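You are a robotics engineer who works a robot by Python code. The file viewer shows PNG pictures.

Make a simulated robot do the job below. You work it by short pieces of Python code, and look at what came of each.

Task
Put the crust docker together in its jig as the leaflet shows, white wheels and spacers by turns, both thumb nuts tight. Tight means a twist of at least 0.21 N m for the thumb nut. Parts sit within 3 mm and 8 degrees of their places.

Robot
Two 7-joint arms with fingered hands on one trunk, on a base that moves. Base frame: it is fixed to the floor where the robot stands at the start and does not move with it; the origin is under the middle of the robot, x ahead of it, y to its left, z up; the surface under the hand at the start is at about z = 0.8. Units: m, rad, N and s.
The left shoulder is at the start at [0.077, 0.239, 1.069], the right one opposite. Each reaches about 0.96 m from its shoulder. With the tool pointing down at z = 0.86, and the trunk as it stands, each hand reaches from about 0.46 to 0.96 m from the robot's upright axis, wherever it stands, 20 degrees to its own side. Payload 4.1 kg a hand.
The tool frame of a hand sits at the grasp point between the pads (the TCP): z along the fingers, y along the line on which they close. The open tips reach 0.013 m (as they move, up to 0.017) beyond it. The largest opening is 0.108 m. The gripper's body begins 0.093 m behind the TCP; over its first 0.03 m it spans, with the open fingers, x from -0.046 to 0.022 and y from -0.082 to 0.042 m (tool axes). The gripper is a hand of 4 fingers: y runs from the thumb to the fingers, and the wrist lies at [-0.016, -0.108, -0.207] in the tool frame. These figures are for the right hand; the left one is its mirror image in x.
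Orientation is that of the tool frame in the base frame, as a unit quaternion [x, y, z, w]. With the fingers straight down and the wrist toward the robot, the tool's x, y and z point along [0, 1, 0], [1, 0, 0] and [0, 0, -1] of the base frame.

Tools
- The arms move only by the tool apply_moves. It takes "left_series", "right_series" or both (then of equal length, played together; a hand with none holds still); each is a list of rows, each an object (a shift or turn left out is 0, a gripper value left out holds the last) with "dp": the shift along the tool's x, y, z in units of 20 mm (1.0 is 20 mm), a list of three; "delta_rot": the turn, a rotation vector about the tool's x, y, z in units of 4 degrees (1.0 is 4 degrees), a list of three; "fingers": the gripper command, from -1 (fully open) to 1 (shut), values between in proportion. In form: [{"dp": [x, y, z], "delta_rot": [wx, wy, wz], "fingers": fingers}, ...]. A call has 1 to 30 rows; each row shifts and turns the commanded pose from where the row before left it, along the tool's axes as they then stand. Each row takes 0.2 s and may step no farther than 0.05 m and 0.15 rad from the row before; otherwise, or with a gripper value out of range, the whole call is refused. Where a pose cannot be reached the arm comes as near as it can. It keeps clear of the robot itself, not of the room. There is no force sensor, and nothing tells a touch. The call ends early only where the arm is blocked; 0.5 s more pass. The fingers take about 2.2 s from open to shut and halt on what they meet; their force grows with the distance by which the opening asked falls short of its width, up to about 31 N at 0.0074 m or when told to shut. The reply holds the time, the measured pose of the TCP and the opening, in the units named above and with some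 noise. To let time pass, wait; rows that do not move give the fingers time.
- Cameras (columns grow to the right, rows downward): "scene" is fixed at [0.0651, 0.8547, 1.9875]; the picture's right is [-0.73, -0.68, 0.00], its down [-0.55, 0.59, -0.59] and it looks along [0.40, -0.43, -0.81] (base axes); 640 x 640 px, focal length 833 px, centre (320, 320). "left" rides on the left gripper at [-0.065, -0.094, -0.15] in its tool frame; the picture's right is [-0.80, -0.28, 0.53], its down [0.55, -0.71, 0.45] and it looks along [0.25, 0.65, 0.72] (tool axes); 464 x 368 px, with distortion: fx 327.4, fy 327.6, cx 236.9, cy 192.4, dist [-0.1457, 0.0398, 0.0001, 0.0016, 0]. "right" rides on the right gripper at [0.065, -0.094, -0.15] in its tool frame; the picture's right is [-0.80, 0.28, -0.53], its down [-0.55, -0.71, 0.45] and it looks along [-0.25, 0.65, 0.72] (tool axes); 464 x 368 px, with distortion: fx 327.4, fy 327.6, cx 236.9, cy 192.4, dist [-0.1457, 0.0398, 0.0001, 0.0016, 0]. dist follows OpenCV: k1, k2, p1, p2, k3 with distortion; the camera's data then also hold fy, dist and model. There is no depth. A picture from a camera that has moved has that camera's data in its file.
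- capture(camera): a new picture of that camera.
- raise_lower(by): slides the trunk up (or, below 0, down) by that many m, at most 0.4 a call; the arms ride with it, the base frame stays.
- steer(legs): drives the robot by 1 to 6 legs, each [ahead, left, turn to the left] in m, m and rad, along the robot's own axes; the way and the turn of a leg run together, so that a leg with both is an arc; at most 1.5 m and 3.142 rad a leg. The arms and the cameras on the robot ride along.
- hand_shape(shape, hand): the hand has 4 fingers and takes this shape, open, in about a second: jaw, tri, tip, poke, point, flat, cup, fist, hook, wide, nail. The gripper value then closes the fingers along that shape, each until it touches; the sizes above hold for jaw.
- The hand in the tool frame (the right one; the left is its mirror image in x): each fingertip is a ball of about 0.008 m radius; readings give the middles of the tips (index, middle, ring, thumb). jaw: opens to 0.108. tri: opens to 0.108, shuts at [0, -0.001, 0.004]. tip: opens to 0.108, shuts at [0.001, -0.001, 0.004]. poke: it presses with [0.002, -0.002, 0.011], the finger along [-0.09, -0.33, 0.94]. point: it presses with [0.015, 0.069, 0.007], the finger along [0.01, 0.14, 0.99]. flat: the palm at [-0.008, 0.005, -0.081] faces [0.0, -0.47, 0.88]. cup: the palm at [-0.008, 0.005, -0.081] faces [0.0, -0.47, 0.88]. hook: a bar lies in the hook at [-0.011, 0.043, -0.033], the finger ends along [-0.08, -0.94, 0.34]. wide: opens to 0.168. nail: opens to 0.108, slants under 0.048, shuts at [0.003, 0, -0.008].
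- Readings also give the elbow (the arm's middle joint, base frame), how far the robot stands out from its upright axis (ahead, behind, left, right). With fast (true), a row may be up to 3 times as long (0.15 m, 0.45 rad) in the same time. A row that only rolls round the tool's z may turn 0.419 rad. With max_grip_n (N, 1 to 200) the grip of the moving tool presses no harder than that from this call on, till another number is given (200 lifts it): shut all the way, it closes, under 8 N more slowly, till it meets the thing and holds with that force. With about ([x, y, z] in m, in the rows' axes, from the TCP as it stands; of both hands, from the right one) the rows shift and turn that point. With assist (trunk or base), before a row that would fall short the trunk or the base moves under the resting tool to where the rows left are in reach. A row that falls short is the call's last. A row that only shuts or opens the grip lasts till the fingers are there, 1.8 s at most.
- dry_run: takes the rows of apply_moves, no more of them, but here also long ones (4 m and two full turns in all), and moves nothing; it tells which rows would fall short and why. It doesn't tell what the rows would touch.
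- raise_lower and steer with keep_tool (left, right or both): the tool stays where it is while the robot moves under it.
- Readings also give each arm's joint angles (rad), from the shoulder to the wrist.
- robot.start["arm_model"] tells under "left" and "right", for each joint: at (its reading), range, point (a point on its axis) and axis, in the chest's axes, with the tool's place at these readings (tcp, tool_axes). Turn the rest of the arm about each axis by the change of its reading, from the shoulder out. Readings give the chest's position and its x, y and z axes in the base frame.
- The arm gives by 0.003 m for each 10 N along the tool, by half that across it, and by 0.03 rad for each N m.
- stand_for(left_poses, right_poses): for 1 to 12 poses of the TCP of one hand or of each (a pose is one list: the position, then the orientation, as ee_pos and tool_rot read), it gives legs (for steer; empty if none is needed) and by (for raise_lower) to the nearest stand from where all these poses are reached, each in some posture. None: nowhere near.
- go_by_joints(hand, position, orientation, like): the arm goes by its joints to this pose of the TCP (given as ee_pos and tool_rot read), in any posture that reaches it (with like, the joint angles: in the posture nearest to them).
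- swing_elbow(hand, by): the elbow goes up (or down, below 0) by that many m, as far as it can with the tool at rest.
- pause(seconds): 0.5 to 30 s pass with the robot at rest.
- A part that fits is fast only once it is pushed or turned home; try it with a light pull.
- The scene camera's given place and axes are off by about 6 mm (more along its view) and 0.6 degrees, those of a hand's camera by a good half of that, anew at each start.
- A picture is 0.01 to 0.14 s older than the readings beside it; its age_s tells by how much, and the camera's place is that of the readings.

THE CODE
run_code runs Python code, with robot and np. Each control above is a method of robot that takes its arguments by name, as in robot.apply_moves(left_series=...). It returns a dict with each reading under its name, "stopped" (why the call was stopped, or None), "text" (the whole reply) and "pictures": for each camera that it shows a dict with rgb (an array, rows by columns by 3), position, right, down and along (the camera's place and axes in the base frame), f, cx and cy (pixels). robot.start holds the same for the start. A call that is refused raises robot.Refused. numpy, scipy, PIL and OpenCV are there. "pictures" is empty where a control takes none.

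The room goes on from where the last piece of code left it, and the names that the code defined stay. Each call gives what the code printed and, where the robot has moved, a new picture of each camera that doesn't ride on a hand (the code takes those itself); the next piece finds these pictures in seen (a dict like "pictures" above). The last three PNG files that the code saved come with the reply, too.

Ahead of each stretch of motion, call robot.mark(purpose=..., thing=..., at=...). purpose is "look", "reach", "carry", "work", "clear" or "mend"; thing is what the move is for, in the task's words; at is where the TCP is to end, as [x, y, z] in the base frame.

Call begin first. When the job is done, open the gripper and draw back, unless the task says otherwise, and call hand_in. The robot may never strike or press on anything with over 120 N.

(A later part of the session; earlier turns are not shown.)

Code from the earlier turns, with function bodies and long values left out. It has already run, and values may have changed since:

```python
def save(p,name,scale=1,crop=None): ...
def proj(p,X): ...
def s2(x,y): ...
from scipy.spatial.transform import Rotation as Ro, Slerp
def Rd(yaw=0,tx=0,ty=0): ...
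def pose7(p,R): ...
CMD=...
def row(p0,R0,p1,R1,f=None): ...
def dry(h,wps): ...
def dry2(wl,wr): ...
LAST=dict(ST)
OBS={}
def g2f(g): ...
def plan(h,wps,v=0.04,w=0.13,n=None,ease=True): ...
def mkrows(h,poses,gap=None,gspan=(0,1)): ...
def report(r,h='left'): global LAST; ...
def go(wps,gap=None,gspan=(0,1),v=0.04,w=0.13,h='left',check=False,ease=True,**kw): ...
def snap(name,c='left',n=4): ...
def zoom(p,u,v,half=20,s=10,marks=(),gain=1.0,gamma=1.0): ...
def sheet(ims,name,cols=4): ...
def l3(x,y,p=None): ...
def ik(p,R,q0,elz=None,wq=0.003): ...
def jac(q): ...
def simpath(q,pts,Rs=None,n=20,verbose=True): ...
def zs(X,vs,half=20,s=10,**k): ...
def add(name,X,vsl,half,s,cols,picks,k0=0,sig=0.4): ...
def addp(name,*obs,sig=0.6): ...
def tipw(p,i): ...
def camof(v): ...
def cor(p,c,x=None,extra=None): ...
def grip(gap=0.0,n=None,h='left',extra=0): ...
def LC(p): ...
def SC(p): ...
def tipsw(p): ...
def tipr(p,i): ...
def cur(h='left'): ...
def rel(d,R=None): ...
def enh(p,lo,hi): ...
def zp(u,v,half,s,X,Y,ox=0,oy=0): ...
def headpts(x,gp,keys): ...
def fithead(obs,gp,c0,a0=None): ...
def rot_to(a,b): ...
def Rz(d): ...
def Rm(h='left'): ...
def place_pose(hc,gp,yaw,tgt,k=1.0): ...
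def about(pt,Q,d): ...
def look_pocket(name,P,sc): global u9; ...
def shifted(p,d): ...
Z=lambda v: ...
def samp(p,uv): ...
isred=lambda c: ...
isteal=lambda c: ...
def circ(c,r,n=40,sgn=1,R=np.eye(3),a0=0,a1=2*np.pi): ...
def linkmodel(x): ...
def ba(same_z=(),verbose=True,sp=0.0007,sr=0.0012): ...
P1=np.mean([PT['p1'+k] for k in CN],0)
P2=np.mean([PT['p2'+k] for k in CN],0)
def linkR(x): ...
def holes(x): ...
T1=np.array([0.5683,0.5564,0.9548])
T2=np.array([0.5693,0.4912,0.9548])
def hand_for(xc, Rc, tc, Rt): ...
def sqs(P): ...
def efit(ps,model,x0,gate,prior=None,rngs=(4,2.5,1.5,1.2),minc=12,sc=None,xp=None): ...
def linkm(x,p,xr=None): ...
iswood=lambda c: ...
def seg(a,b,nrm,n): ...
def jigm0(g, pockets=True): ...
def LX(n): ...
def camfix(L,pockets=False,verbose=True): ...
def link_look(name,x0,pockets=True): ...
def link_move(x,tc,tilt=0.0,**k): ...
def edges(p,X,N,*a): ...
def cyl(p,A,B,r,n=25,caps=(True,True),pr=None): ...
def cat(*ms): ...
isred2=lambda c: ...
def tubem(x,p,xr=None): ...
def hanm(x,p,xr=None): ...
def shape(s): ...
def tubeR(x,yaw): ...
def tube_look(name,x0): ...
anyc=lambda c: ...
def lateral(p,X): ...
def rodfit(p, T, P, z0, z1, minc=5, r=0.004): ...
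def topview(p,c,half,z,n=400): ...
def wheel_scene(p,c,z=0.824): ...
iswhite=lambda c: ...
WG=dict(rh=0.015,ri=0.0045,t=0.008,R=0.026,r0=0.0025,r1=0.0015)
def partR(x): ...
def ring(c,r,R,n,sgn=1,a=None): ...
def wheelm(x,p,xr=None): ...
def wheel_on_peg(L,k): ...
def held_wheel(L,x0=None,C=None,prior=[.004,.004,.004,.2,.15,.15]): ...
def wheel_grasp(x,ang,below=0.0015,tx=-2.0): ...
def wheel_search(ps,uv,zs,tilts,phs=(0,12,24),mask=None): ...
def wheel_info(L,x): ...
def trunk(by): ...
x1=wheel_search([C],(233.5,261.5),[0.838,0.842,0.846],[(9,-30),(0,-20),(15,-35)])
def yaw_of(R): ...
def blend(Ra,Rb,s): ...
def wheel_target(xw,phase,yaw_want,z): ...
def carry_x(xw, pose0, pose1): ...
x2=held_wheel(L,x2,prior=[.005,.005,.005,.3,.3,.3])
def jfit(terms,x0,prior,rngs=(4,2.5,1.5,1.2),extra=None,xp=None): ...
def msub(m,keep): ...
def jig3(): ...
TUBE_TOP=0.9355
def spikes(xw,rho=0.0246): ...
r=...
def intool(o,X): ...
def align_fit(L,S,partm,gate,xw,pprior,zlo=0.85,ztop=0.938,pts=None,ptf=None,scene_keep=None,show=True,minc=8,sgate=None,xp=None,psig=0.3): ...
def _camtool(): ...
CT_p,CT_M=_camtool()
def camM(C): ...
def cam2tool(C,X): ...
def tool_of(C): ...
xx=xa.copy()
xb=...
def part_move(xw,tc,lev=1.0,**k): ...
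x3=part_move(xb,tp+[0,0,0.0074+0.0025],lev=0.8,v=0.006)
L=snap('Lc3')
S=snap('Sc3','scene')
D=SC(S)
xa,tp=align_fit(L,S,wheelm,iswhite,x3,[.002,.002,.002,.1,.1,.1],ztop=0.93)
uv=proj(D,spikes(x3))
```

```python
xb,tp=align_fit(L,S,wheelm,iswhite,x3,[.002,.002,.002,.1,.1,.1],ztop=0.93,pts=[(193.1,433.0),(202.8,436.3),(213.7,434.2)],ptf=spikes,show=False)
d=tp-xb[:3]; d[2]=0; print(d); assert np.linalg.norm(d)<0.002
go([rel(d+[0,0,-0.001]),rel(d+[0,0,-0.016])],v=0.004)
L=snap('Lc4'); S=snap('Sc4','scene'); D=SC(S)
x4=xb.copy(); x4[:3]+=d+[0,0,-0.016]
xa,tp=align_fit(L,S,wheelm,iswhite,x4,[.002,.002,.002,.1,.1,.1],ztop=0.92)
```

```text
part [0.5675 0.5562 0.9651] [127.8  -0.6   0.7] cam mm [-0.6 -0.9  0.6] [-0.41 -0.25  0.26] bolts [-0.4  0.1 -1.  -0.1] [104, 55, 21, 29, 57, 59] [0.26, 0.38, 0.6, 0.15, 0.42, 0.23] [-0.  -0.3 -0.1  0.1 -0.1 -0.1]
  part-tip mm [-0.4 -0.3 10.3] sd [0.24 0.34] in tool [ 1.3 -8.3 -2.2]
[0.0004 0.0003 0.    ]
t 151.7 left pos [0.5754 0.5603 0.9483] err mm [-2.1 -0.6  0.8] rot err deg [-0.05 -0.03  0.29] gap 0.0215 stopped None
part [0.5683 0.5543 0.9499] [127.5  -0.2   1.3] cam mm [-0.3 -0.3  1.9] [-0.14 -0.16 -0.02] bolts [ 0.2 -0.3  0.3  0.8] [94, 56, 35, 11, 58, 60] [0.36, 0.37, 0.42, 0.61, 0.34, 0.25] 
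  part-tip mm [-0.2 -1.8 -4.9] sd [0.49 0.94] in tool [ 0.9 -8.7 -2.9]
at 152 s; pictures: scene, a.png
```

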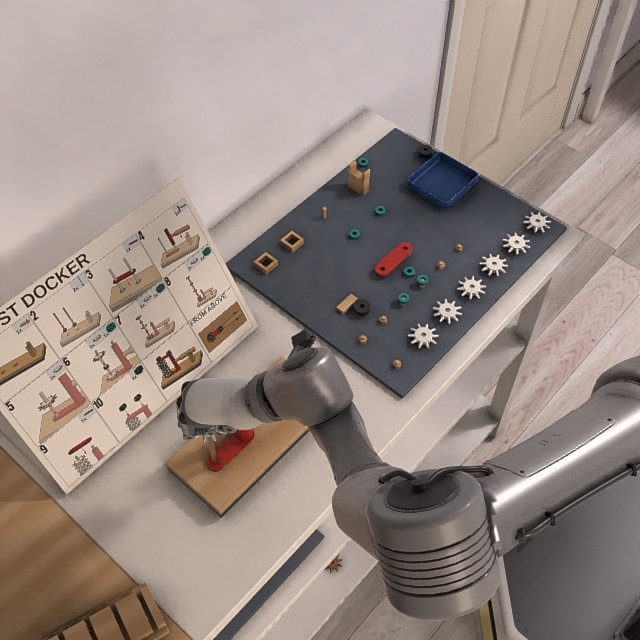

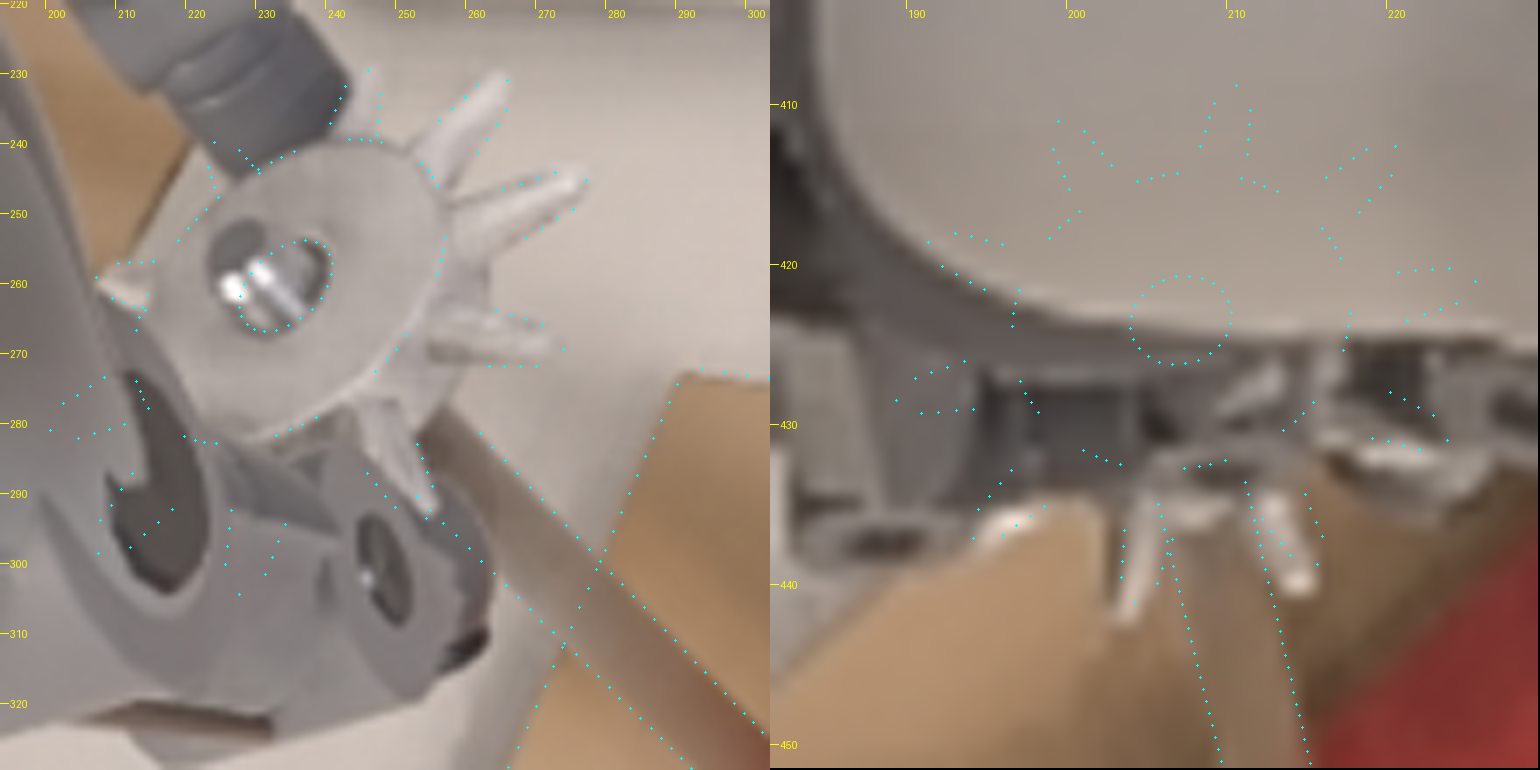

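```python
WHEEL_OK=dict(cmd=[c.copy() for c in CMD['left']],C=align_fit.C,x=xa.copy())
go([rel([0,0,-0.018])],v=0.008)
robot.mark(purpose='clear',thing='white wheel 1',at=list(CMD['left'][0]+[0,0,0.07]))
grip(0.085,n=30,extra=1)
L=snap('Lc5'); S=snap('Sc5','scene'); save(L,'a.png',2)
sheet([zoom(S,215,450,45,9,gamma=.8)],'b.png')
print(LAST['left_joint angles'])
```

```text
t 152.9 left pos [0.5763 0.5606 0.9294] err mm [-1.2 -0.3 -0.1] rot err deg [0.09 0.04 0.36] gap 0.0215 stopped None
t 155.9 left pos [0.5764 0.5605 0.9294] err mm [-1.1 -0.4 -0.1] rot err deg [0.09 0.04 0.36] gap 0.0855 stopped None
  tips [[0.0001, 0.0505, 0.004], [0.0096, -0.0048, -0.0511], [0.0271, -0.0079, -0.06], [0.0063, -0.0506, 0.0025]]
[1.395, 1.7, -2.089, 2.091, 0.209, -0.967, 2.238]
at 156 s; pictures: scene, a.png, b.png
```

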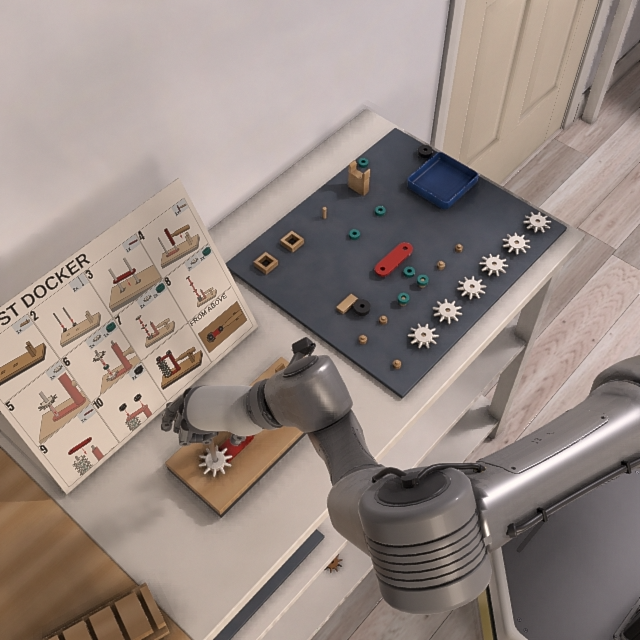

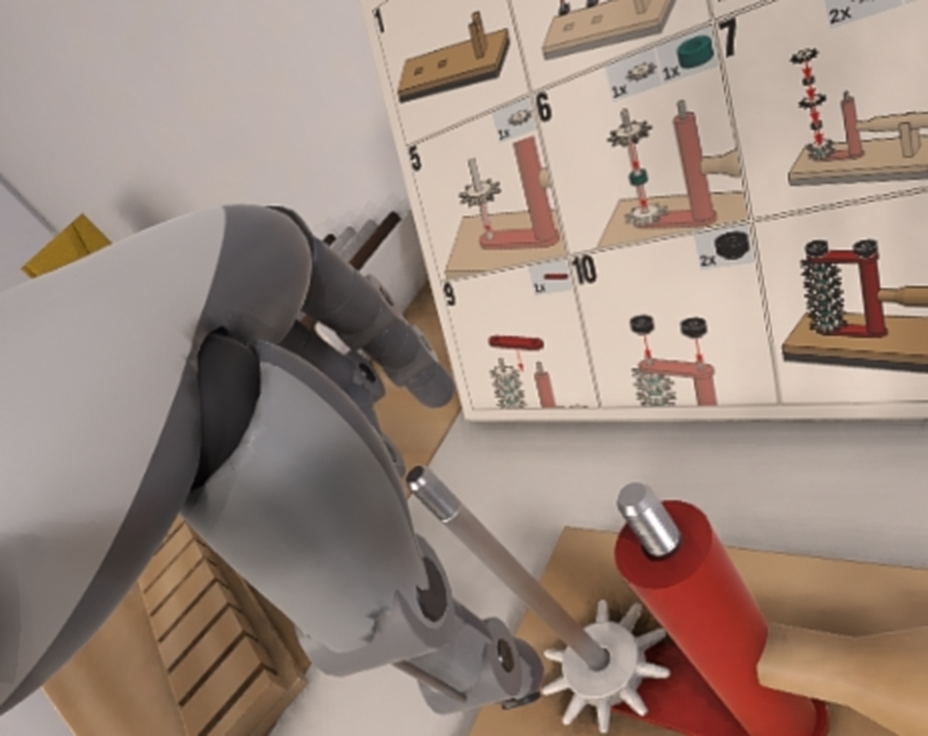

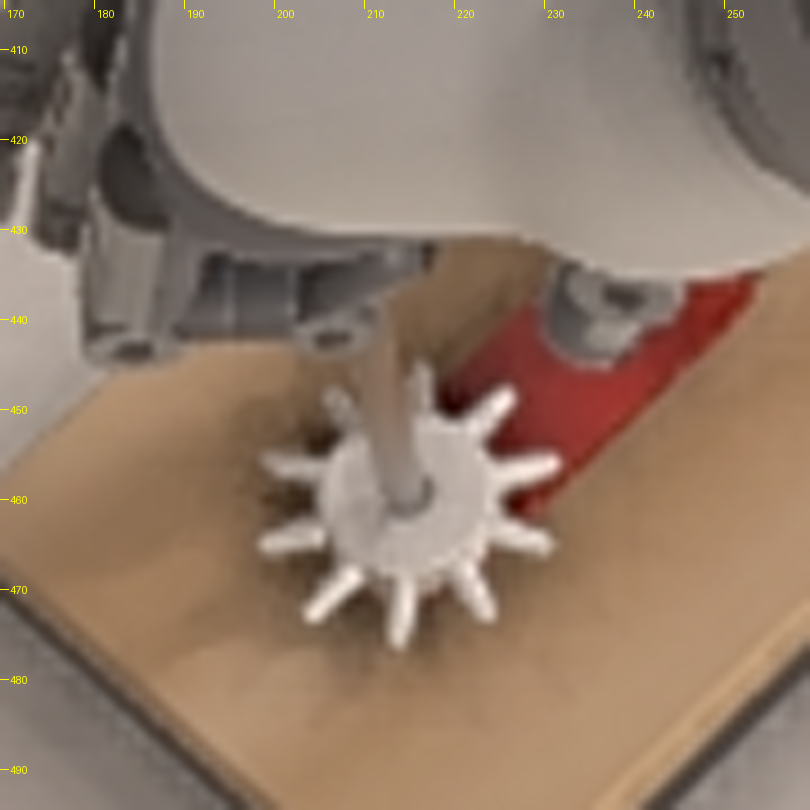

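```python
D=SC(S); edges.inner=True
def stack_wheel(S,z,L=None):
    best=None
    for ph in(0,9,18,27):
        xx=efit([SC(S)],wheelm,np.r_[P1[:2],z,np.radians(ph),0,0],iswhite,prior=[.001,.001,.002,.2,.01,.01],rngs=(3,2,1.2)); sc_=sum(efit.n)/(efit.rms+.1)
        if best is None or sc_>best[0]: best=(sc_,xx,efit.rms,efit.n)
    print('stack wheel',best[1][:3],(np.degrees(best[1][3])%36).round(1),best[2:]); return best[1]
stack_wheel(S,0.8375)
SG=dict(r=0.010,h=0.009,ri=0.0045)
def spR(x): return Ro.from_rotvec([x[3],x[4],0]).as_matrix()
def spm(x,p,xr=None):
    g=SG if len(x)==5 else dict(zip(SG,x[5:])); R=spR(x); c=np.array(x[:3])
    return cat(cyl(p,c-R[:,2]*g['h'],c,g['r'],n=5),ring(c,g['ri'],R,20,-1))
SP={1:(0.728,0.053,0.821),2:(0.731,-0.025,0.821),3:(0.595,0.053,0.821),4:(0.562,0.056,0.827),5:(0.8416,-0.102,0.821),6:(0.561,0.111,0.827)}
ims=[]
for k,c in SP.items():
    xx=efit([D],spm,np.r_[c,0,0],isteal,prior=[.004,.004,1e-5,1e-4,1e-4],rngs=(4,2.5,1.5,1.2)); print(k,xx[:3],efit.rms,efit.n); SP[k]=xx[:3].copy()
    ims.append(zoom(S,*proj(D,xx[:3]),15,12,gamma=.7,marks=[proj(D,spm(xx,D)[0])]))
sheet(ims,'a.png',3)
for yaw in(0,20,-20):
    print(yaw,dry('left',[(np.r_[0.57,0.54,1.0],Rd(37,0,10)),(SP[6]+[0,0,0.05],Rd(yaw,-2,20)),(SP[6]+[0,0,0],Rd(yaw,-2,20)),(np.r_[0.57,0.54,1.0],Rd(37,-2,20)),(T1+[0,0,-0.02],Rd(37,-2,20))])['text'][:400])
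```

```text
stack wheel [0.5683 0.5556 0.8384] 24.7 (0.15, [130])
1 [0.7269 0.0547 0.821 ] 0.27 [55]
2 [ 0.7305 -0.024   0.821 ] 0.23 [46]
3 [0.5938 0.0554 0.821 ] 0.15 [51]
4 [0.5615 0.0576 0.827 ] 0.17 [56]
5 [ 0.8414 -0.101   0.821 ] 0.19 [44]
6 [0.5607 0.1128 0.827 ] 0.16 [58]
0 every row is in reach
left fingertips at the last pose, as now bent (base frame): [[0.606, 0.587, 0.933], [0.567, 0.546, 0.986], [0.556, 0.554, 1.0], [0.523, 0.531, 0.933]]
20 every row is in reach
left fingertips at the last pose, as now bent (base frame): [[0.606, 0.587, 0.933], [0.567, 0.546, 0.986], [0.556, 0.554, 1.0], [0.523, 0.531, 0.932]]
-20 every row is in reach
left fingertips at the last pose, as now bent (base frame): [[0.606, 0.587, 0.933], [0.567, 0.546, 0.986], [0.556, 0.554, 1.0], [0.523, 0.531, 0.933]]
at 156 s; pictures: scene, a.png
```

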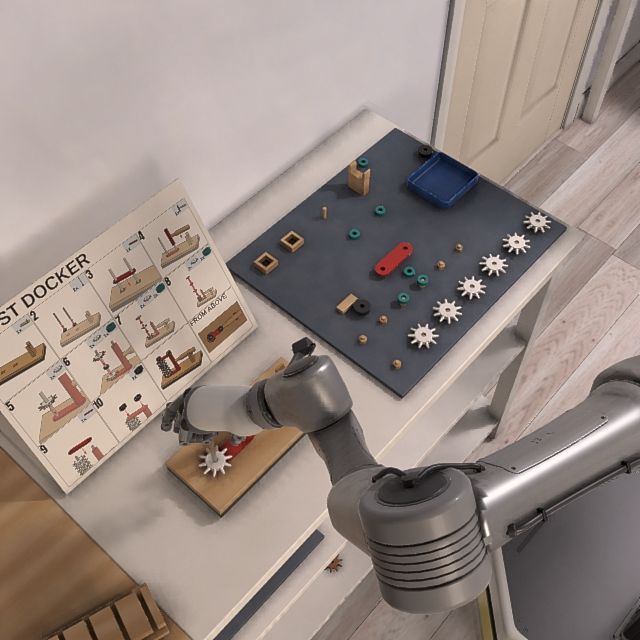

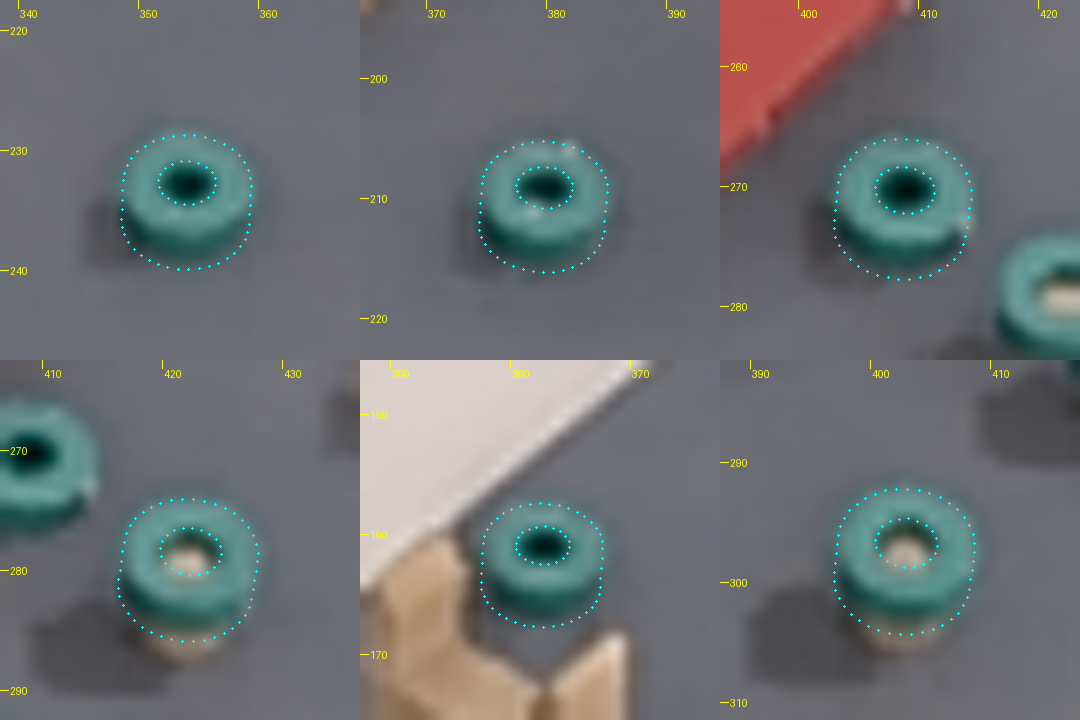

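```python
o=OBS['Lc0']; C0=LC(o); o1=OBS['Lc1']; C1=LC(o1)
ims=[]
for k in(4,6):
    xx=efit([D,C1],spm,np.r_[SP[k],0,0,0.010,0.006,0.0045],isteal,prior=[.004,.004,.004,1e-4,1e-4,.002,.003,.001],rngs=(5,3,2,1.2)); print(k,xx,efit.rms,efit.n)
    ims.append(zoom(o1,*proj(C1,xx[:3]),22,12,gamma=.7,marks=[proj(C1,spm(xx,C1)[0])]))
for k in(1,2,3,4,5,6):
    xx=efit([D],spm,np.r_[SP[k],0,0,0.010,0.006,0.0045],isteal,prior=[.004,.004,1e-5,1e-4,1e-4,.002,.003,.001],rngs=(3,2,1.2)); print(k,xx,efit.rms,efit.n)
x6=wheel_on_peg(o,6)
bot=lambda xw,t:ring(xw[:3]-partR(xw)[:,2]*t,WG['rh'],partR(xw),60)[0]
ims.append(zoom(o,*proj(C0,x6[:3]),44,6,gamma=.7,marks=[proj(C0,wheelm(x6,C0)[0]),proj(C0,bot(x6,0.0074))]))
ims.append(zoom(o1,245,262,44,6,gamma=.7,marks=[proj(C1,bot(x1,0.0074)),proj(C1,bot(x1,0.0))]))
sheet(ims,'a.png',2)
sheet([zoom(o,*proj(C0,x6[:3]),40,11,gamma=.7),zoom(o1,250,265,30,14,gamma=.9,marks=[proj(C1,bot(x1,0.0074)),proj(C1,bot(x1,0.0))])],'b.png')
```

```text
4 [ 0.5645  0.055   0.824  -0.      0.      0.0077  0.0061  0.0038] 0.3 [56, 55]
6 [ 0.5627  0.1114  0.8249 -0.     -0.      0.0084  0.0066  0.0046] 0.29 [61, 47]
1 [ 0.7266  0.0546  0.821  -0.     -0.      0.0097  0.0006  0.0039] 0.12 [68]
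2 [ 0.7302 -0.0242  0.821   0.      0.      0.0096  0.0014  0.0039] 0.1 [59]
3 [0.5938 0.0554 0.821  0.     0.     0.01   0.0002 0.0042] 0.06 [70]
4 [ 0.5614  0.0573  0.827  -0.     -0.      0.0096  0.0014  0.0045] 0.08 [65]
5 [ 0.8412 -0.1012  0.821   0.     -0.      0.0096  0.001   0.004 ] 0.09 [61]
6 [ 0.5606  0.1127  0.827  -0.     -0.      0.0097  0.0008  0.0045] 0.07 [67]
wheel [0.486  0.1488 0.826 ] 5.2 0.14 [125]
at 156 s; pictures: a.png, b.png
```

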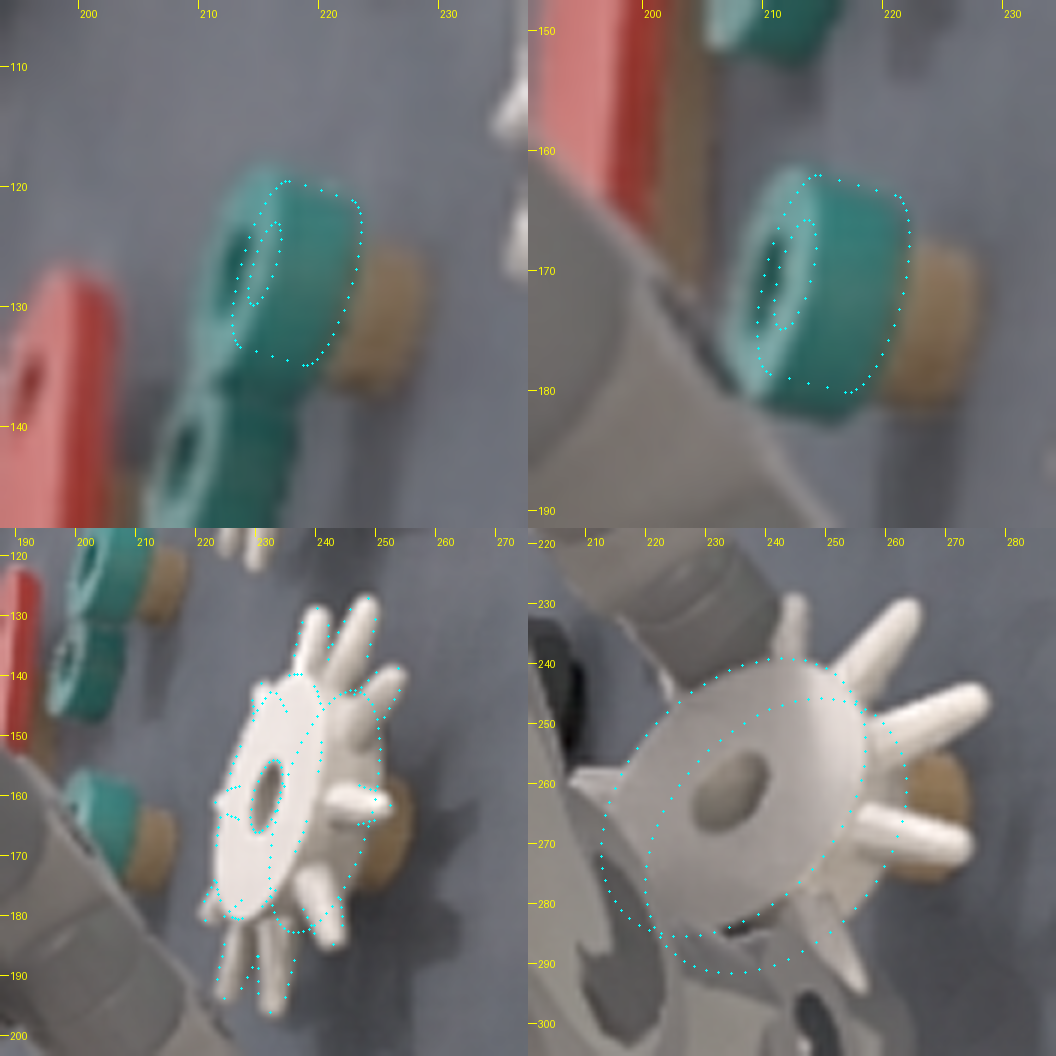

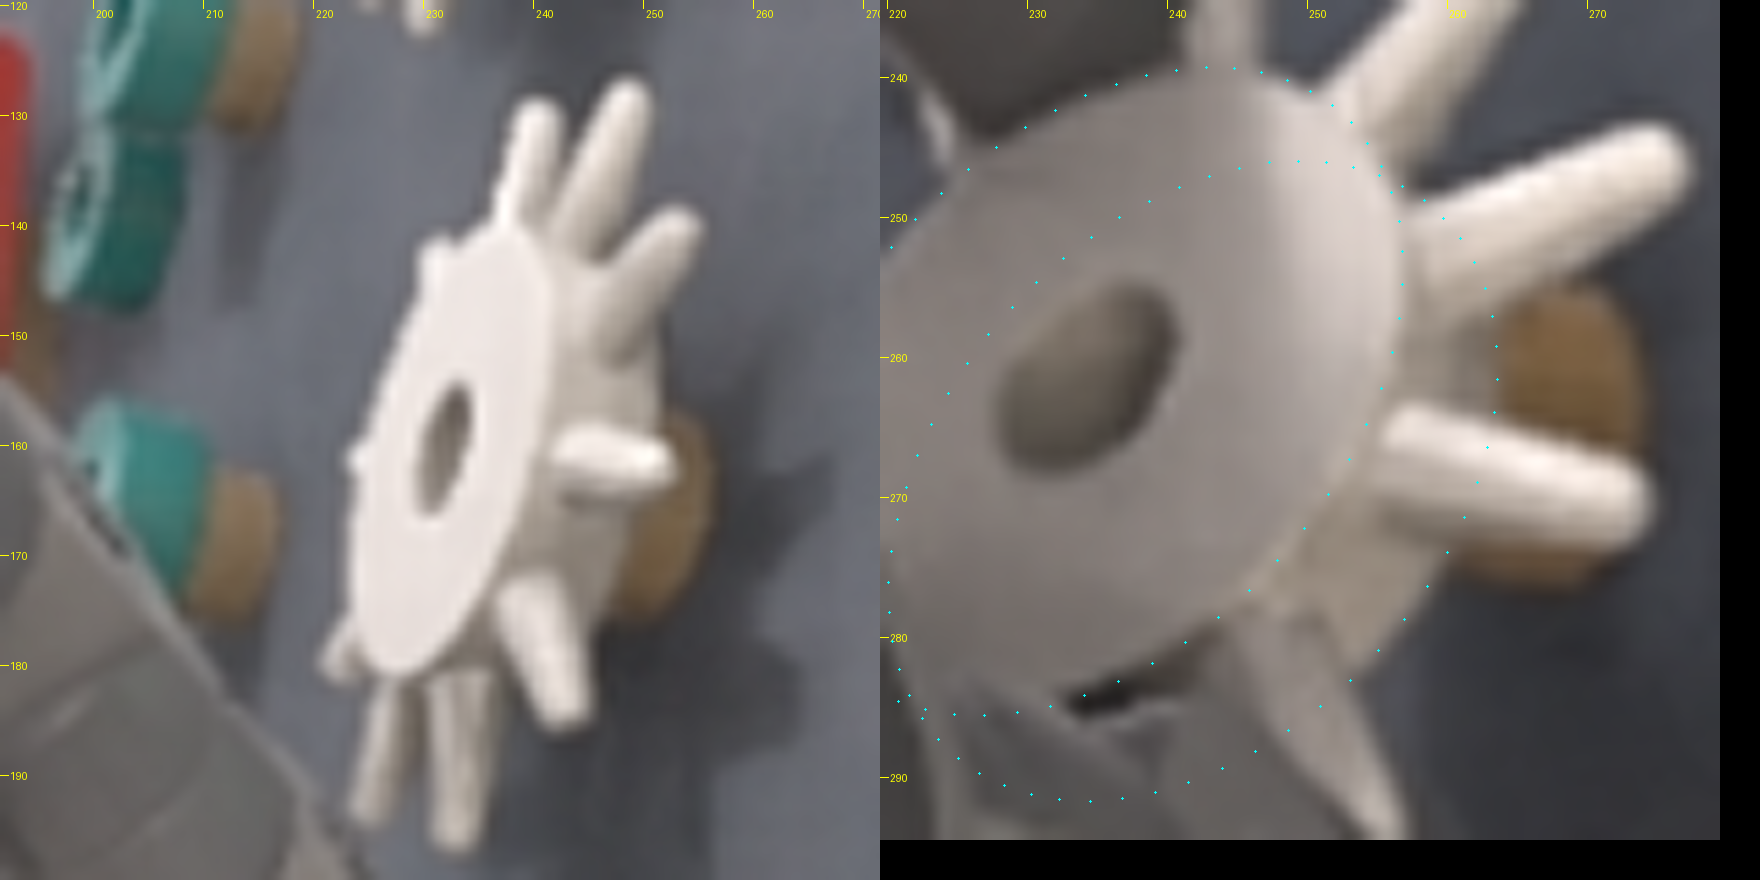

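```python
isteal=lambda c:(c[...,1]>1.22*c[...,0]+3)&(c[...,1]>0.93*c[...,2])
ims=[]
for k in(4,6):
    xx=efit([C1],spm,np.r_[SP[k],0,0,0.010,0.009,0.0045],isteal,prior=[.004,.004,.002,1e-4,1e-4,.002,.003,.001],rngs=(4,3,2,1.2),minc=8); print(k,xx,efit.rms,efit.n)
    xx=efit([D,C1],spm,xx,isteal,prior=[.004,.004,.004,1e-4,1e-4,.002,.003,.001],rngs=(2,1.2),minc=8); print(k,xx,efit.rms,efit.n)
    ims.append(zoom(o1,*proj(C1,xx[:3]),18,12,gamma=.7,marks=[proj(C1,spm(xx,C1)[0])]))
    ims.append(zoom(S,*proj(D,xx[:3]),12,18,gamma=.7,marks=[proj(D,spm(xx,D)[0])]))
sheet(ims,'a.png',4)
```

```text
4 [ 0.5639  0.0582  0.8274  0.     -0.      0.0099  0.0082  0.0044] 0.19 [64]
4 [ 0.5618  0.0588  0.8281 -0.     -0.      0.009   0.0085  0.0044] 0.26 [69, 66]
6 [0.561  0.1143 0.8267 0.     0.     0.0095 0.0072 0.0008] 0.19 [67]
6 [0.5612 0.1136 0.8266 0.     0.     0.009  0.0075 0.001 ] 0.29 [64, 65]
at 156 s; pictures: a.png
```

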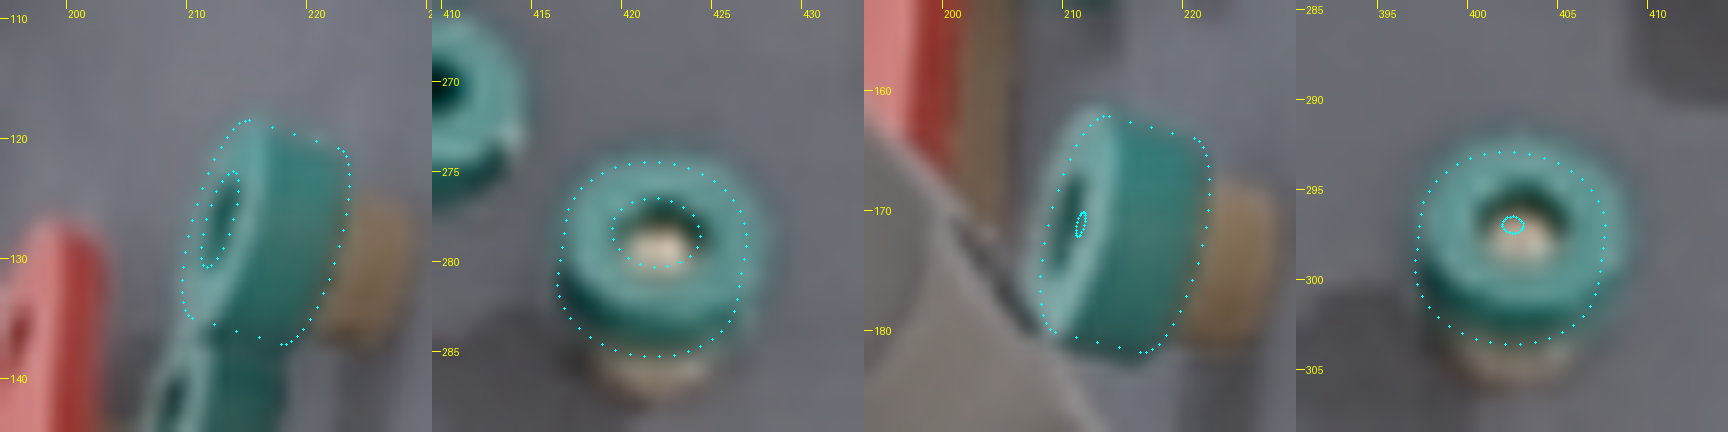

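```python
SG['h']=0.0086
PIN=np.array([0.001,0,0.0038])
def from_bolt(pt,Rt,via_y=0.36,hover_dir=(0,0.012,0.045)):
    p0,R0=CMD['left']; up=np.r_[p0[:2],0.985]
    return [(up,R0),(np.array([(p0[0]*2+pt[0])/3-0.01,p0[1]-0.09,1.005]),blend(R0,Rt,0.25)),(pt+np.array(hover_dir),blend(R0,Rt,0.97)),(pt,Rt)]
robot.mark(purpose='reach',thing='spacer 1',at=[0.561,0.113,0.827])
Rg=Rd(5,-3,20); pg=np.r_[SP[6][:2],0.8232]-Rg@PIN
wps=from_bolt(pg+[0,0,0.022],Rg)
go(wps,gap=0.036,gspan=(0.3,0.9),v=0.045,w=0.13,check=True)
L=snap('Ls1'); S=snap('Ss1','scene'); C=LC(L); D=SC(S)
xs=efit([C],spm,np.r_[SP[6],0,0],isteal,prior=[.004,.004,1e-5,1e-4,1e-4],rngs=(5,3,2,1.2),minc=8); print(xs,efit.rms,efit.n)
print(LAST['left_fingertips'],LAST['left_joint angles'], tool_of(C)[0]-CMD['left'][0])
sheet([zoom(L,*proj(C,xs[:3]),60,7,gamma=.8,marks=[proj(C,spm(xs,C)[0])]+list(proj(C,np.array(tipsw(L))[[0,3]]))),zoom(S,*proj(D,xs[:3]),30,14,gamma=.8,marks=[proj(D,spm(xs,D)[0])]+list(proj(D,np.array(tipsw(L))[[0,3]])))],'a.png')
```

```text
t 160.1 left pos [0.561  0.1099 0.8485] err mm [ 0.3 -0.7  0.1] rot err deg [-0.25 -0.11  0.44] gap 0.0364 stopped None
[ 0.563   0.1136  0.827   0.     -0.    ] 0.22 [70]
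[[-0.0004, 0.025, 0.0042], [0.0096, -0.0038, -0.0512], [0.0271, -0.0079, -0.06], [0.002, -0.0279, 0.0034]] [1.574, 0.649, -2.014, 2.182, 0.712, -1.552, 2.072] [ 0.002  -0.0014  0.0015]
at 160 s; pictures: scene, a.png
```

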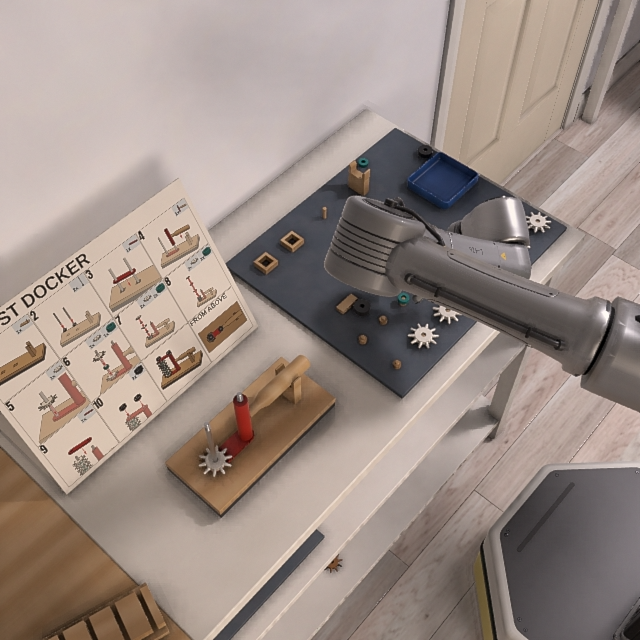

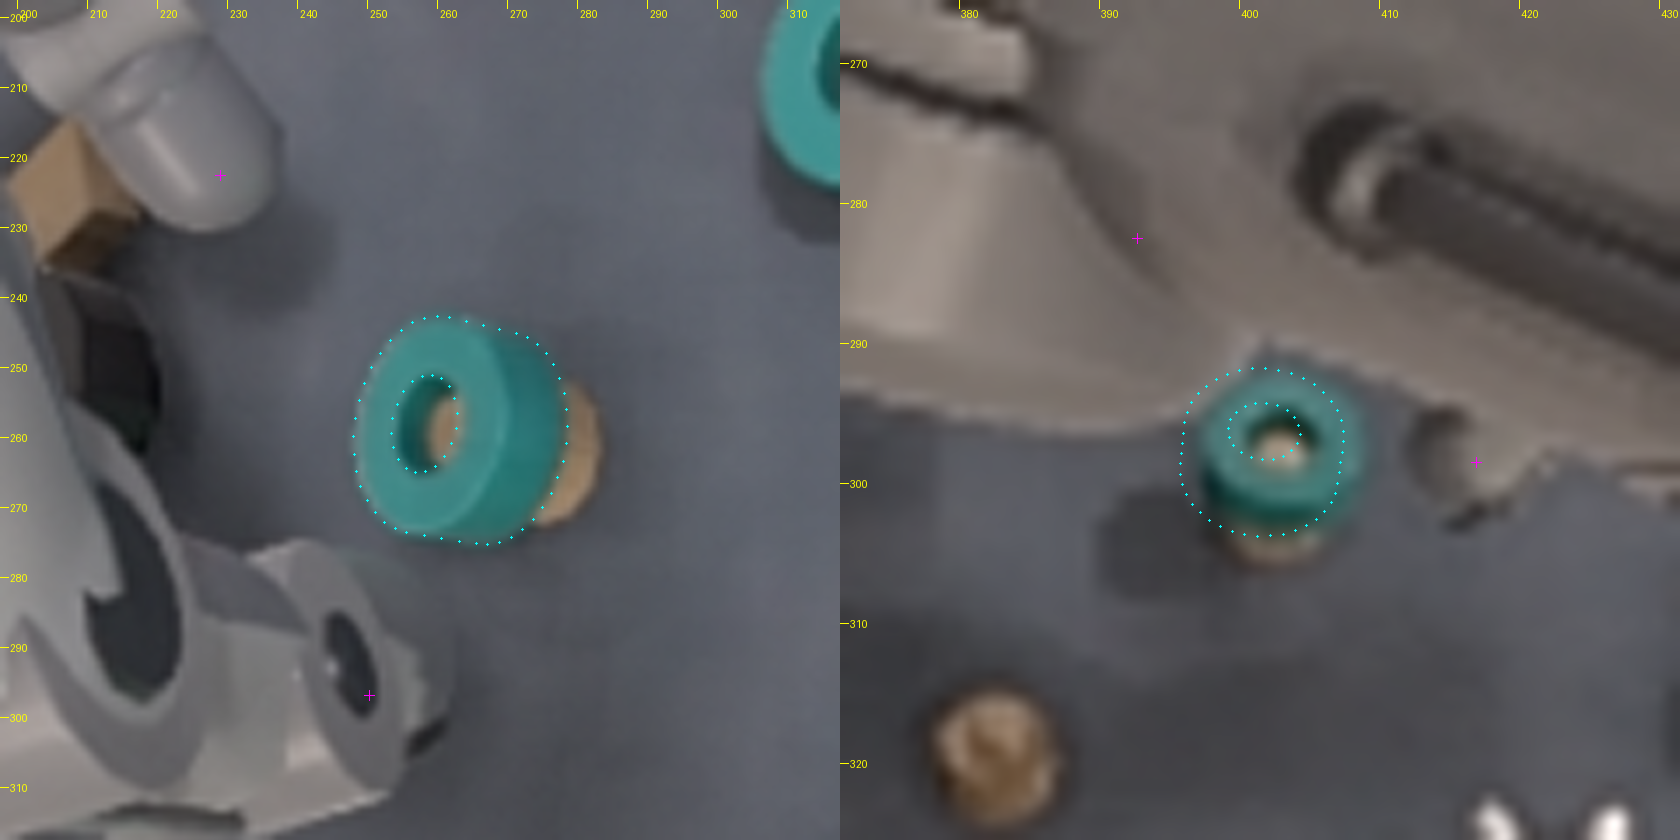

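```python
def best_tool(L):
    C=LC(L); pc,Rc=tool_of(C); pe=np.array(L['rd']['left_ee_pos']); Re=Ro.from_quat(L['rd']['left_tool_rot']).as_matrix()
    return 0.25*pc+0.45*pe+0.3*L['cmd'][0],blend(Re,Rc,0.5)
def BC(L):
    p,R=best_tool(L); q=dict(LC(L)); q['position']=p+R@CT_p; q['right'],q['down'],q['along']=(R@CT_M).T; return q
def sp_look(L,c):
    C=BC(L); edges.inner=True
    xs=efit([C],spm,np.r_[c,0,0],isteal,prior=[.004,.004,1e-5,1e-4,1e-4],rngs=(5,3,2,1.2),minc=8); e=L['cmd'][0]-best_tool(L)[0]
    print('spacer',xs[:3],efit.rms,efit.n,'cmd-best',(e*1e3).round(1)); return xs,e
xs,e=sp_look(L,SP[6])
c=0.7*xs[:2]+0.3*SP[6][:2]
pg=np.r_[c,0.8232]-Rg@(PIN+[0,-0.0008,0])+e; print(pg-CMD['left'][0])
go([(pg+[0,0,0.008],Rg),(pg,Rg)],v=0.008)
grip(0.0,n=6,extra=2)
L1=snap('Ls2')
robot.mark(purpose='carry',thing='spacer 1',at=[0.568,0.556,0.96])
go([rel([0,0,0.016])],v=0.006)
L=snap('Ls3'); C=BC(L); print(LAST['left_fingertips'])
xs=efit([C],spm,np.r_[c,0.843,0,0],isteal,prior=[.004,.004,.004,.2,.2],rngs=(5,3,2,1.2),minc=8); print(xs[:3],np.degrees(xs[3:]),efit.rms,efit.n,cam2tool(C,xs[:3]))
sheet([zoom(L1,235,255,45,9,gamma=.8),zoom(L,235,255,45,9,gamma=.8,marks=[proj(C,spm(xs,C)[0])])],'a.png')
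```

```text
spacer [0.5609 0.1132 0.827 ] 0.3 [70] cmd-best [-0.6  0.6 -0.4]
[ 0.0003  0.001  -0.0224]
t 161.2 left pos [0.5635 0.1105 0.8255] err mm [ 2.5 -1.1 -0.6] rot err deg [-0.25 -0.11  0.44] gap 0.0364 stopped None
t 163.3 left pos [0.5632 0.1103 0.8257] err mm [ 2.2 -1.3 -0.4] rot err deg [-0.25 -0.11  0.44] gap 0.0167 stopped None
  tips [[0.0, 0.0149, 0.0046], [0.0087, -0.0041, -0.0579], [0.0274, -0.0067, -0.0674], [0.0001, -0.017, 0.0032]]
t 164.6 left pos [0.5631 0.1108 0.8419] err mm [ 2.1 -0.8 -0.2] rot err deg [-0.25 -0.11  0.44] gap 0.0169 stopped None
[[0.0, 0.0149, 0.0046], [0.0087, -0.0041, -0.0579], [0.0273, -0.0063, -0.0668], [0.0001, -0.017, 0.0032]]
[0.5619 0.114  0.8414] [0.3478 0.7961] 0.25 [44] [ 0.0029 -0.0001  0.0013]
at 165 s; pictures: scene, a.png
```

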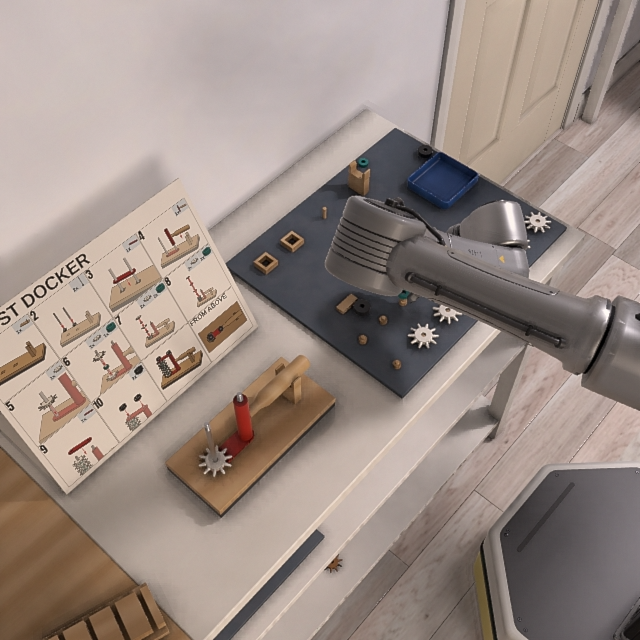

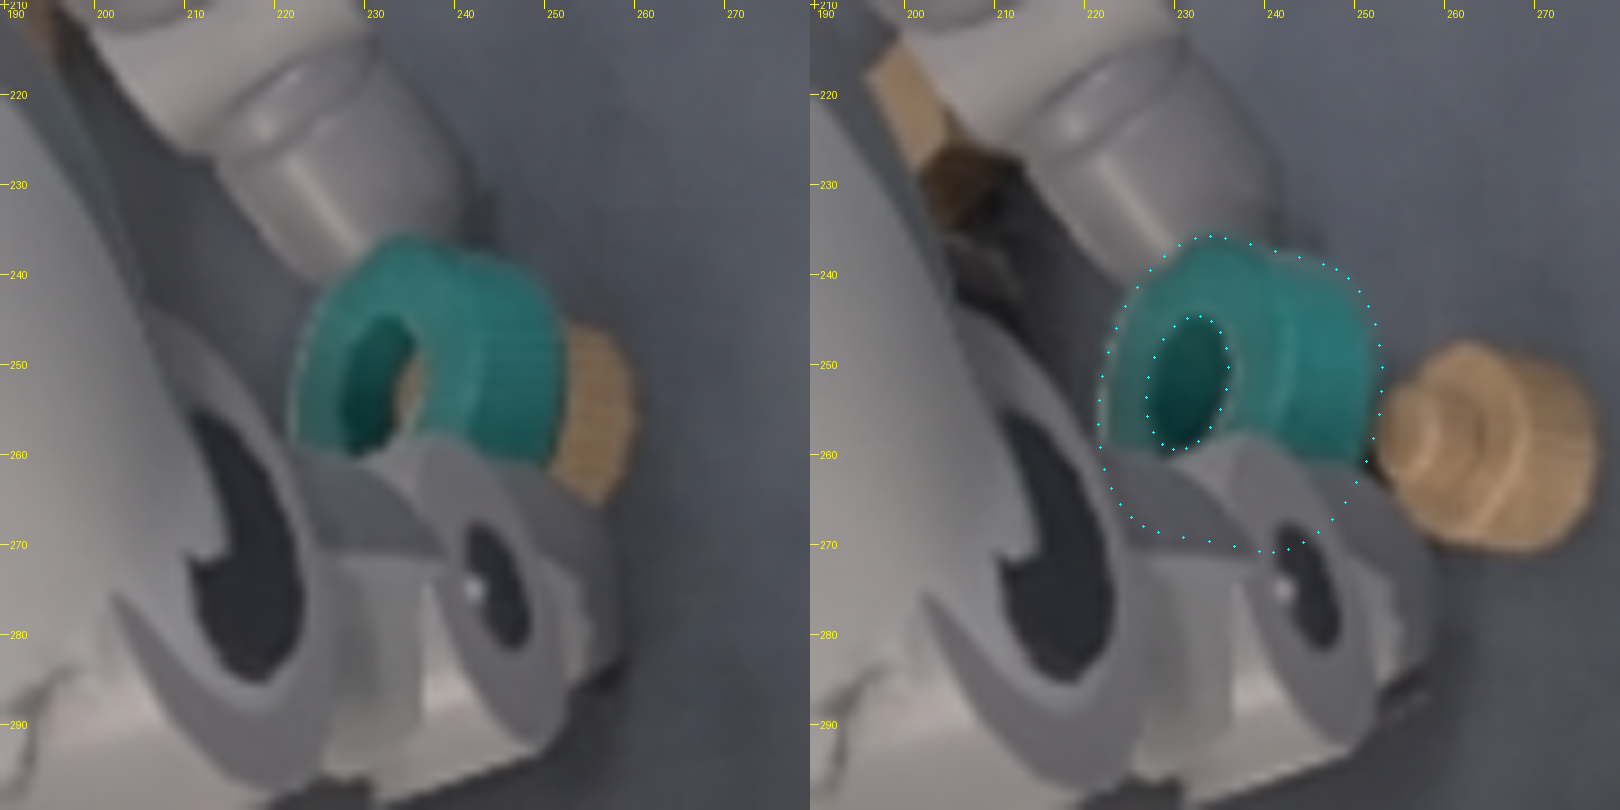

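```python
ET1=np.array([0.0015,0.0003,-0.0005])
def to_bolt(pt,Rt,rise=0.035):
    p0,R0=CMD['left']
    return [(p0+[0,0.006,rise],blend(R0,Rt,0.05)),(np.array([0.5*(p0[0]+pt[0])-0.015,0.36,0.975]),blend(R0,Rt,0.6)),(pt+[-0.012,-0.04,0.026],blend(R0,Rt,0.95)),(pt,Rt)]
Xt=np.array([0.0023,-0.001,0.0])
Rt=Rz(32)@Ro.from_rotvec(-np.r_[xs[3:],0]*0.5).as_matrix()@CMD['left'][1]
tc=T1+[0,0,SG['h']+0.008]; pt=tc-Rt@Xt+ET1
go(to_bolt(pt,Rt),v=0.04,w=0.13,check=True)
L=snap('Ls4'); S=snap('Ss4','scene'); print(LAST['left_fingertips'],LAST['left_joint angles'])
xs=np.r_[tc,0,0]
xa,tp=align_fit(L,S,spm,isteal,xs,[.003,.003,.003,.1,.1],ztop=0.94,scene_keep=lambda uv:uv[:,1]>0)
save(L,'b.png',2)
```

```text
t 168.7 left pos [0.5699 0.5554 0.9714] err mm [-2.  -0.2  1.2] rot err deg [0.32 0.   0.04] gap 0.0172 stopped None
[[-0.0013, 0.0154, 0.0045], [0.0091, -0.0025, -0.0584], [0.0273, -0.0063, -0.0668], [0.0001, -0.017, 0.0032]] [1.674, 1.585, -2.108, 2.082, 0.801, -1.258, 1.614]
part [0.5687 0.5577 0.9718] [-1.8  0.8] cam mm [ 0.  -1.   1.1] [-0.27 -0.32  0.02] bolts [-0.3 -0.2 -0.4 -1.5] [42, 56, 19, 36, 72, 60, 61] [0.16, 0.2, 0.82, 0.12, 0.25, 0.22, 0.33] 
  part-tip mm [ 0.7  1.4 17. ] sd [0.21 0.34] in tool [4.2 0.9 3. ]
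at 169 s; pictures: scene, a.png, b.png
```

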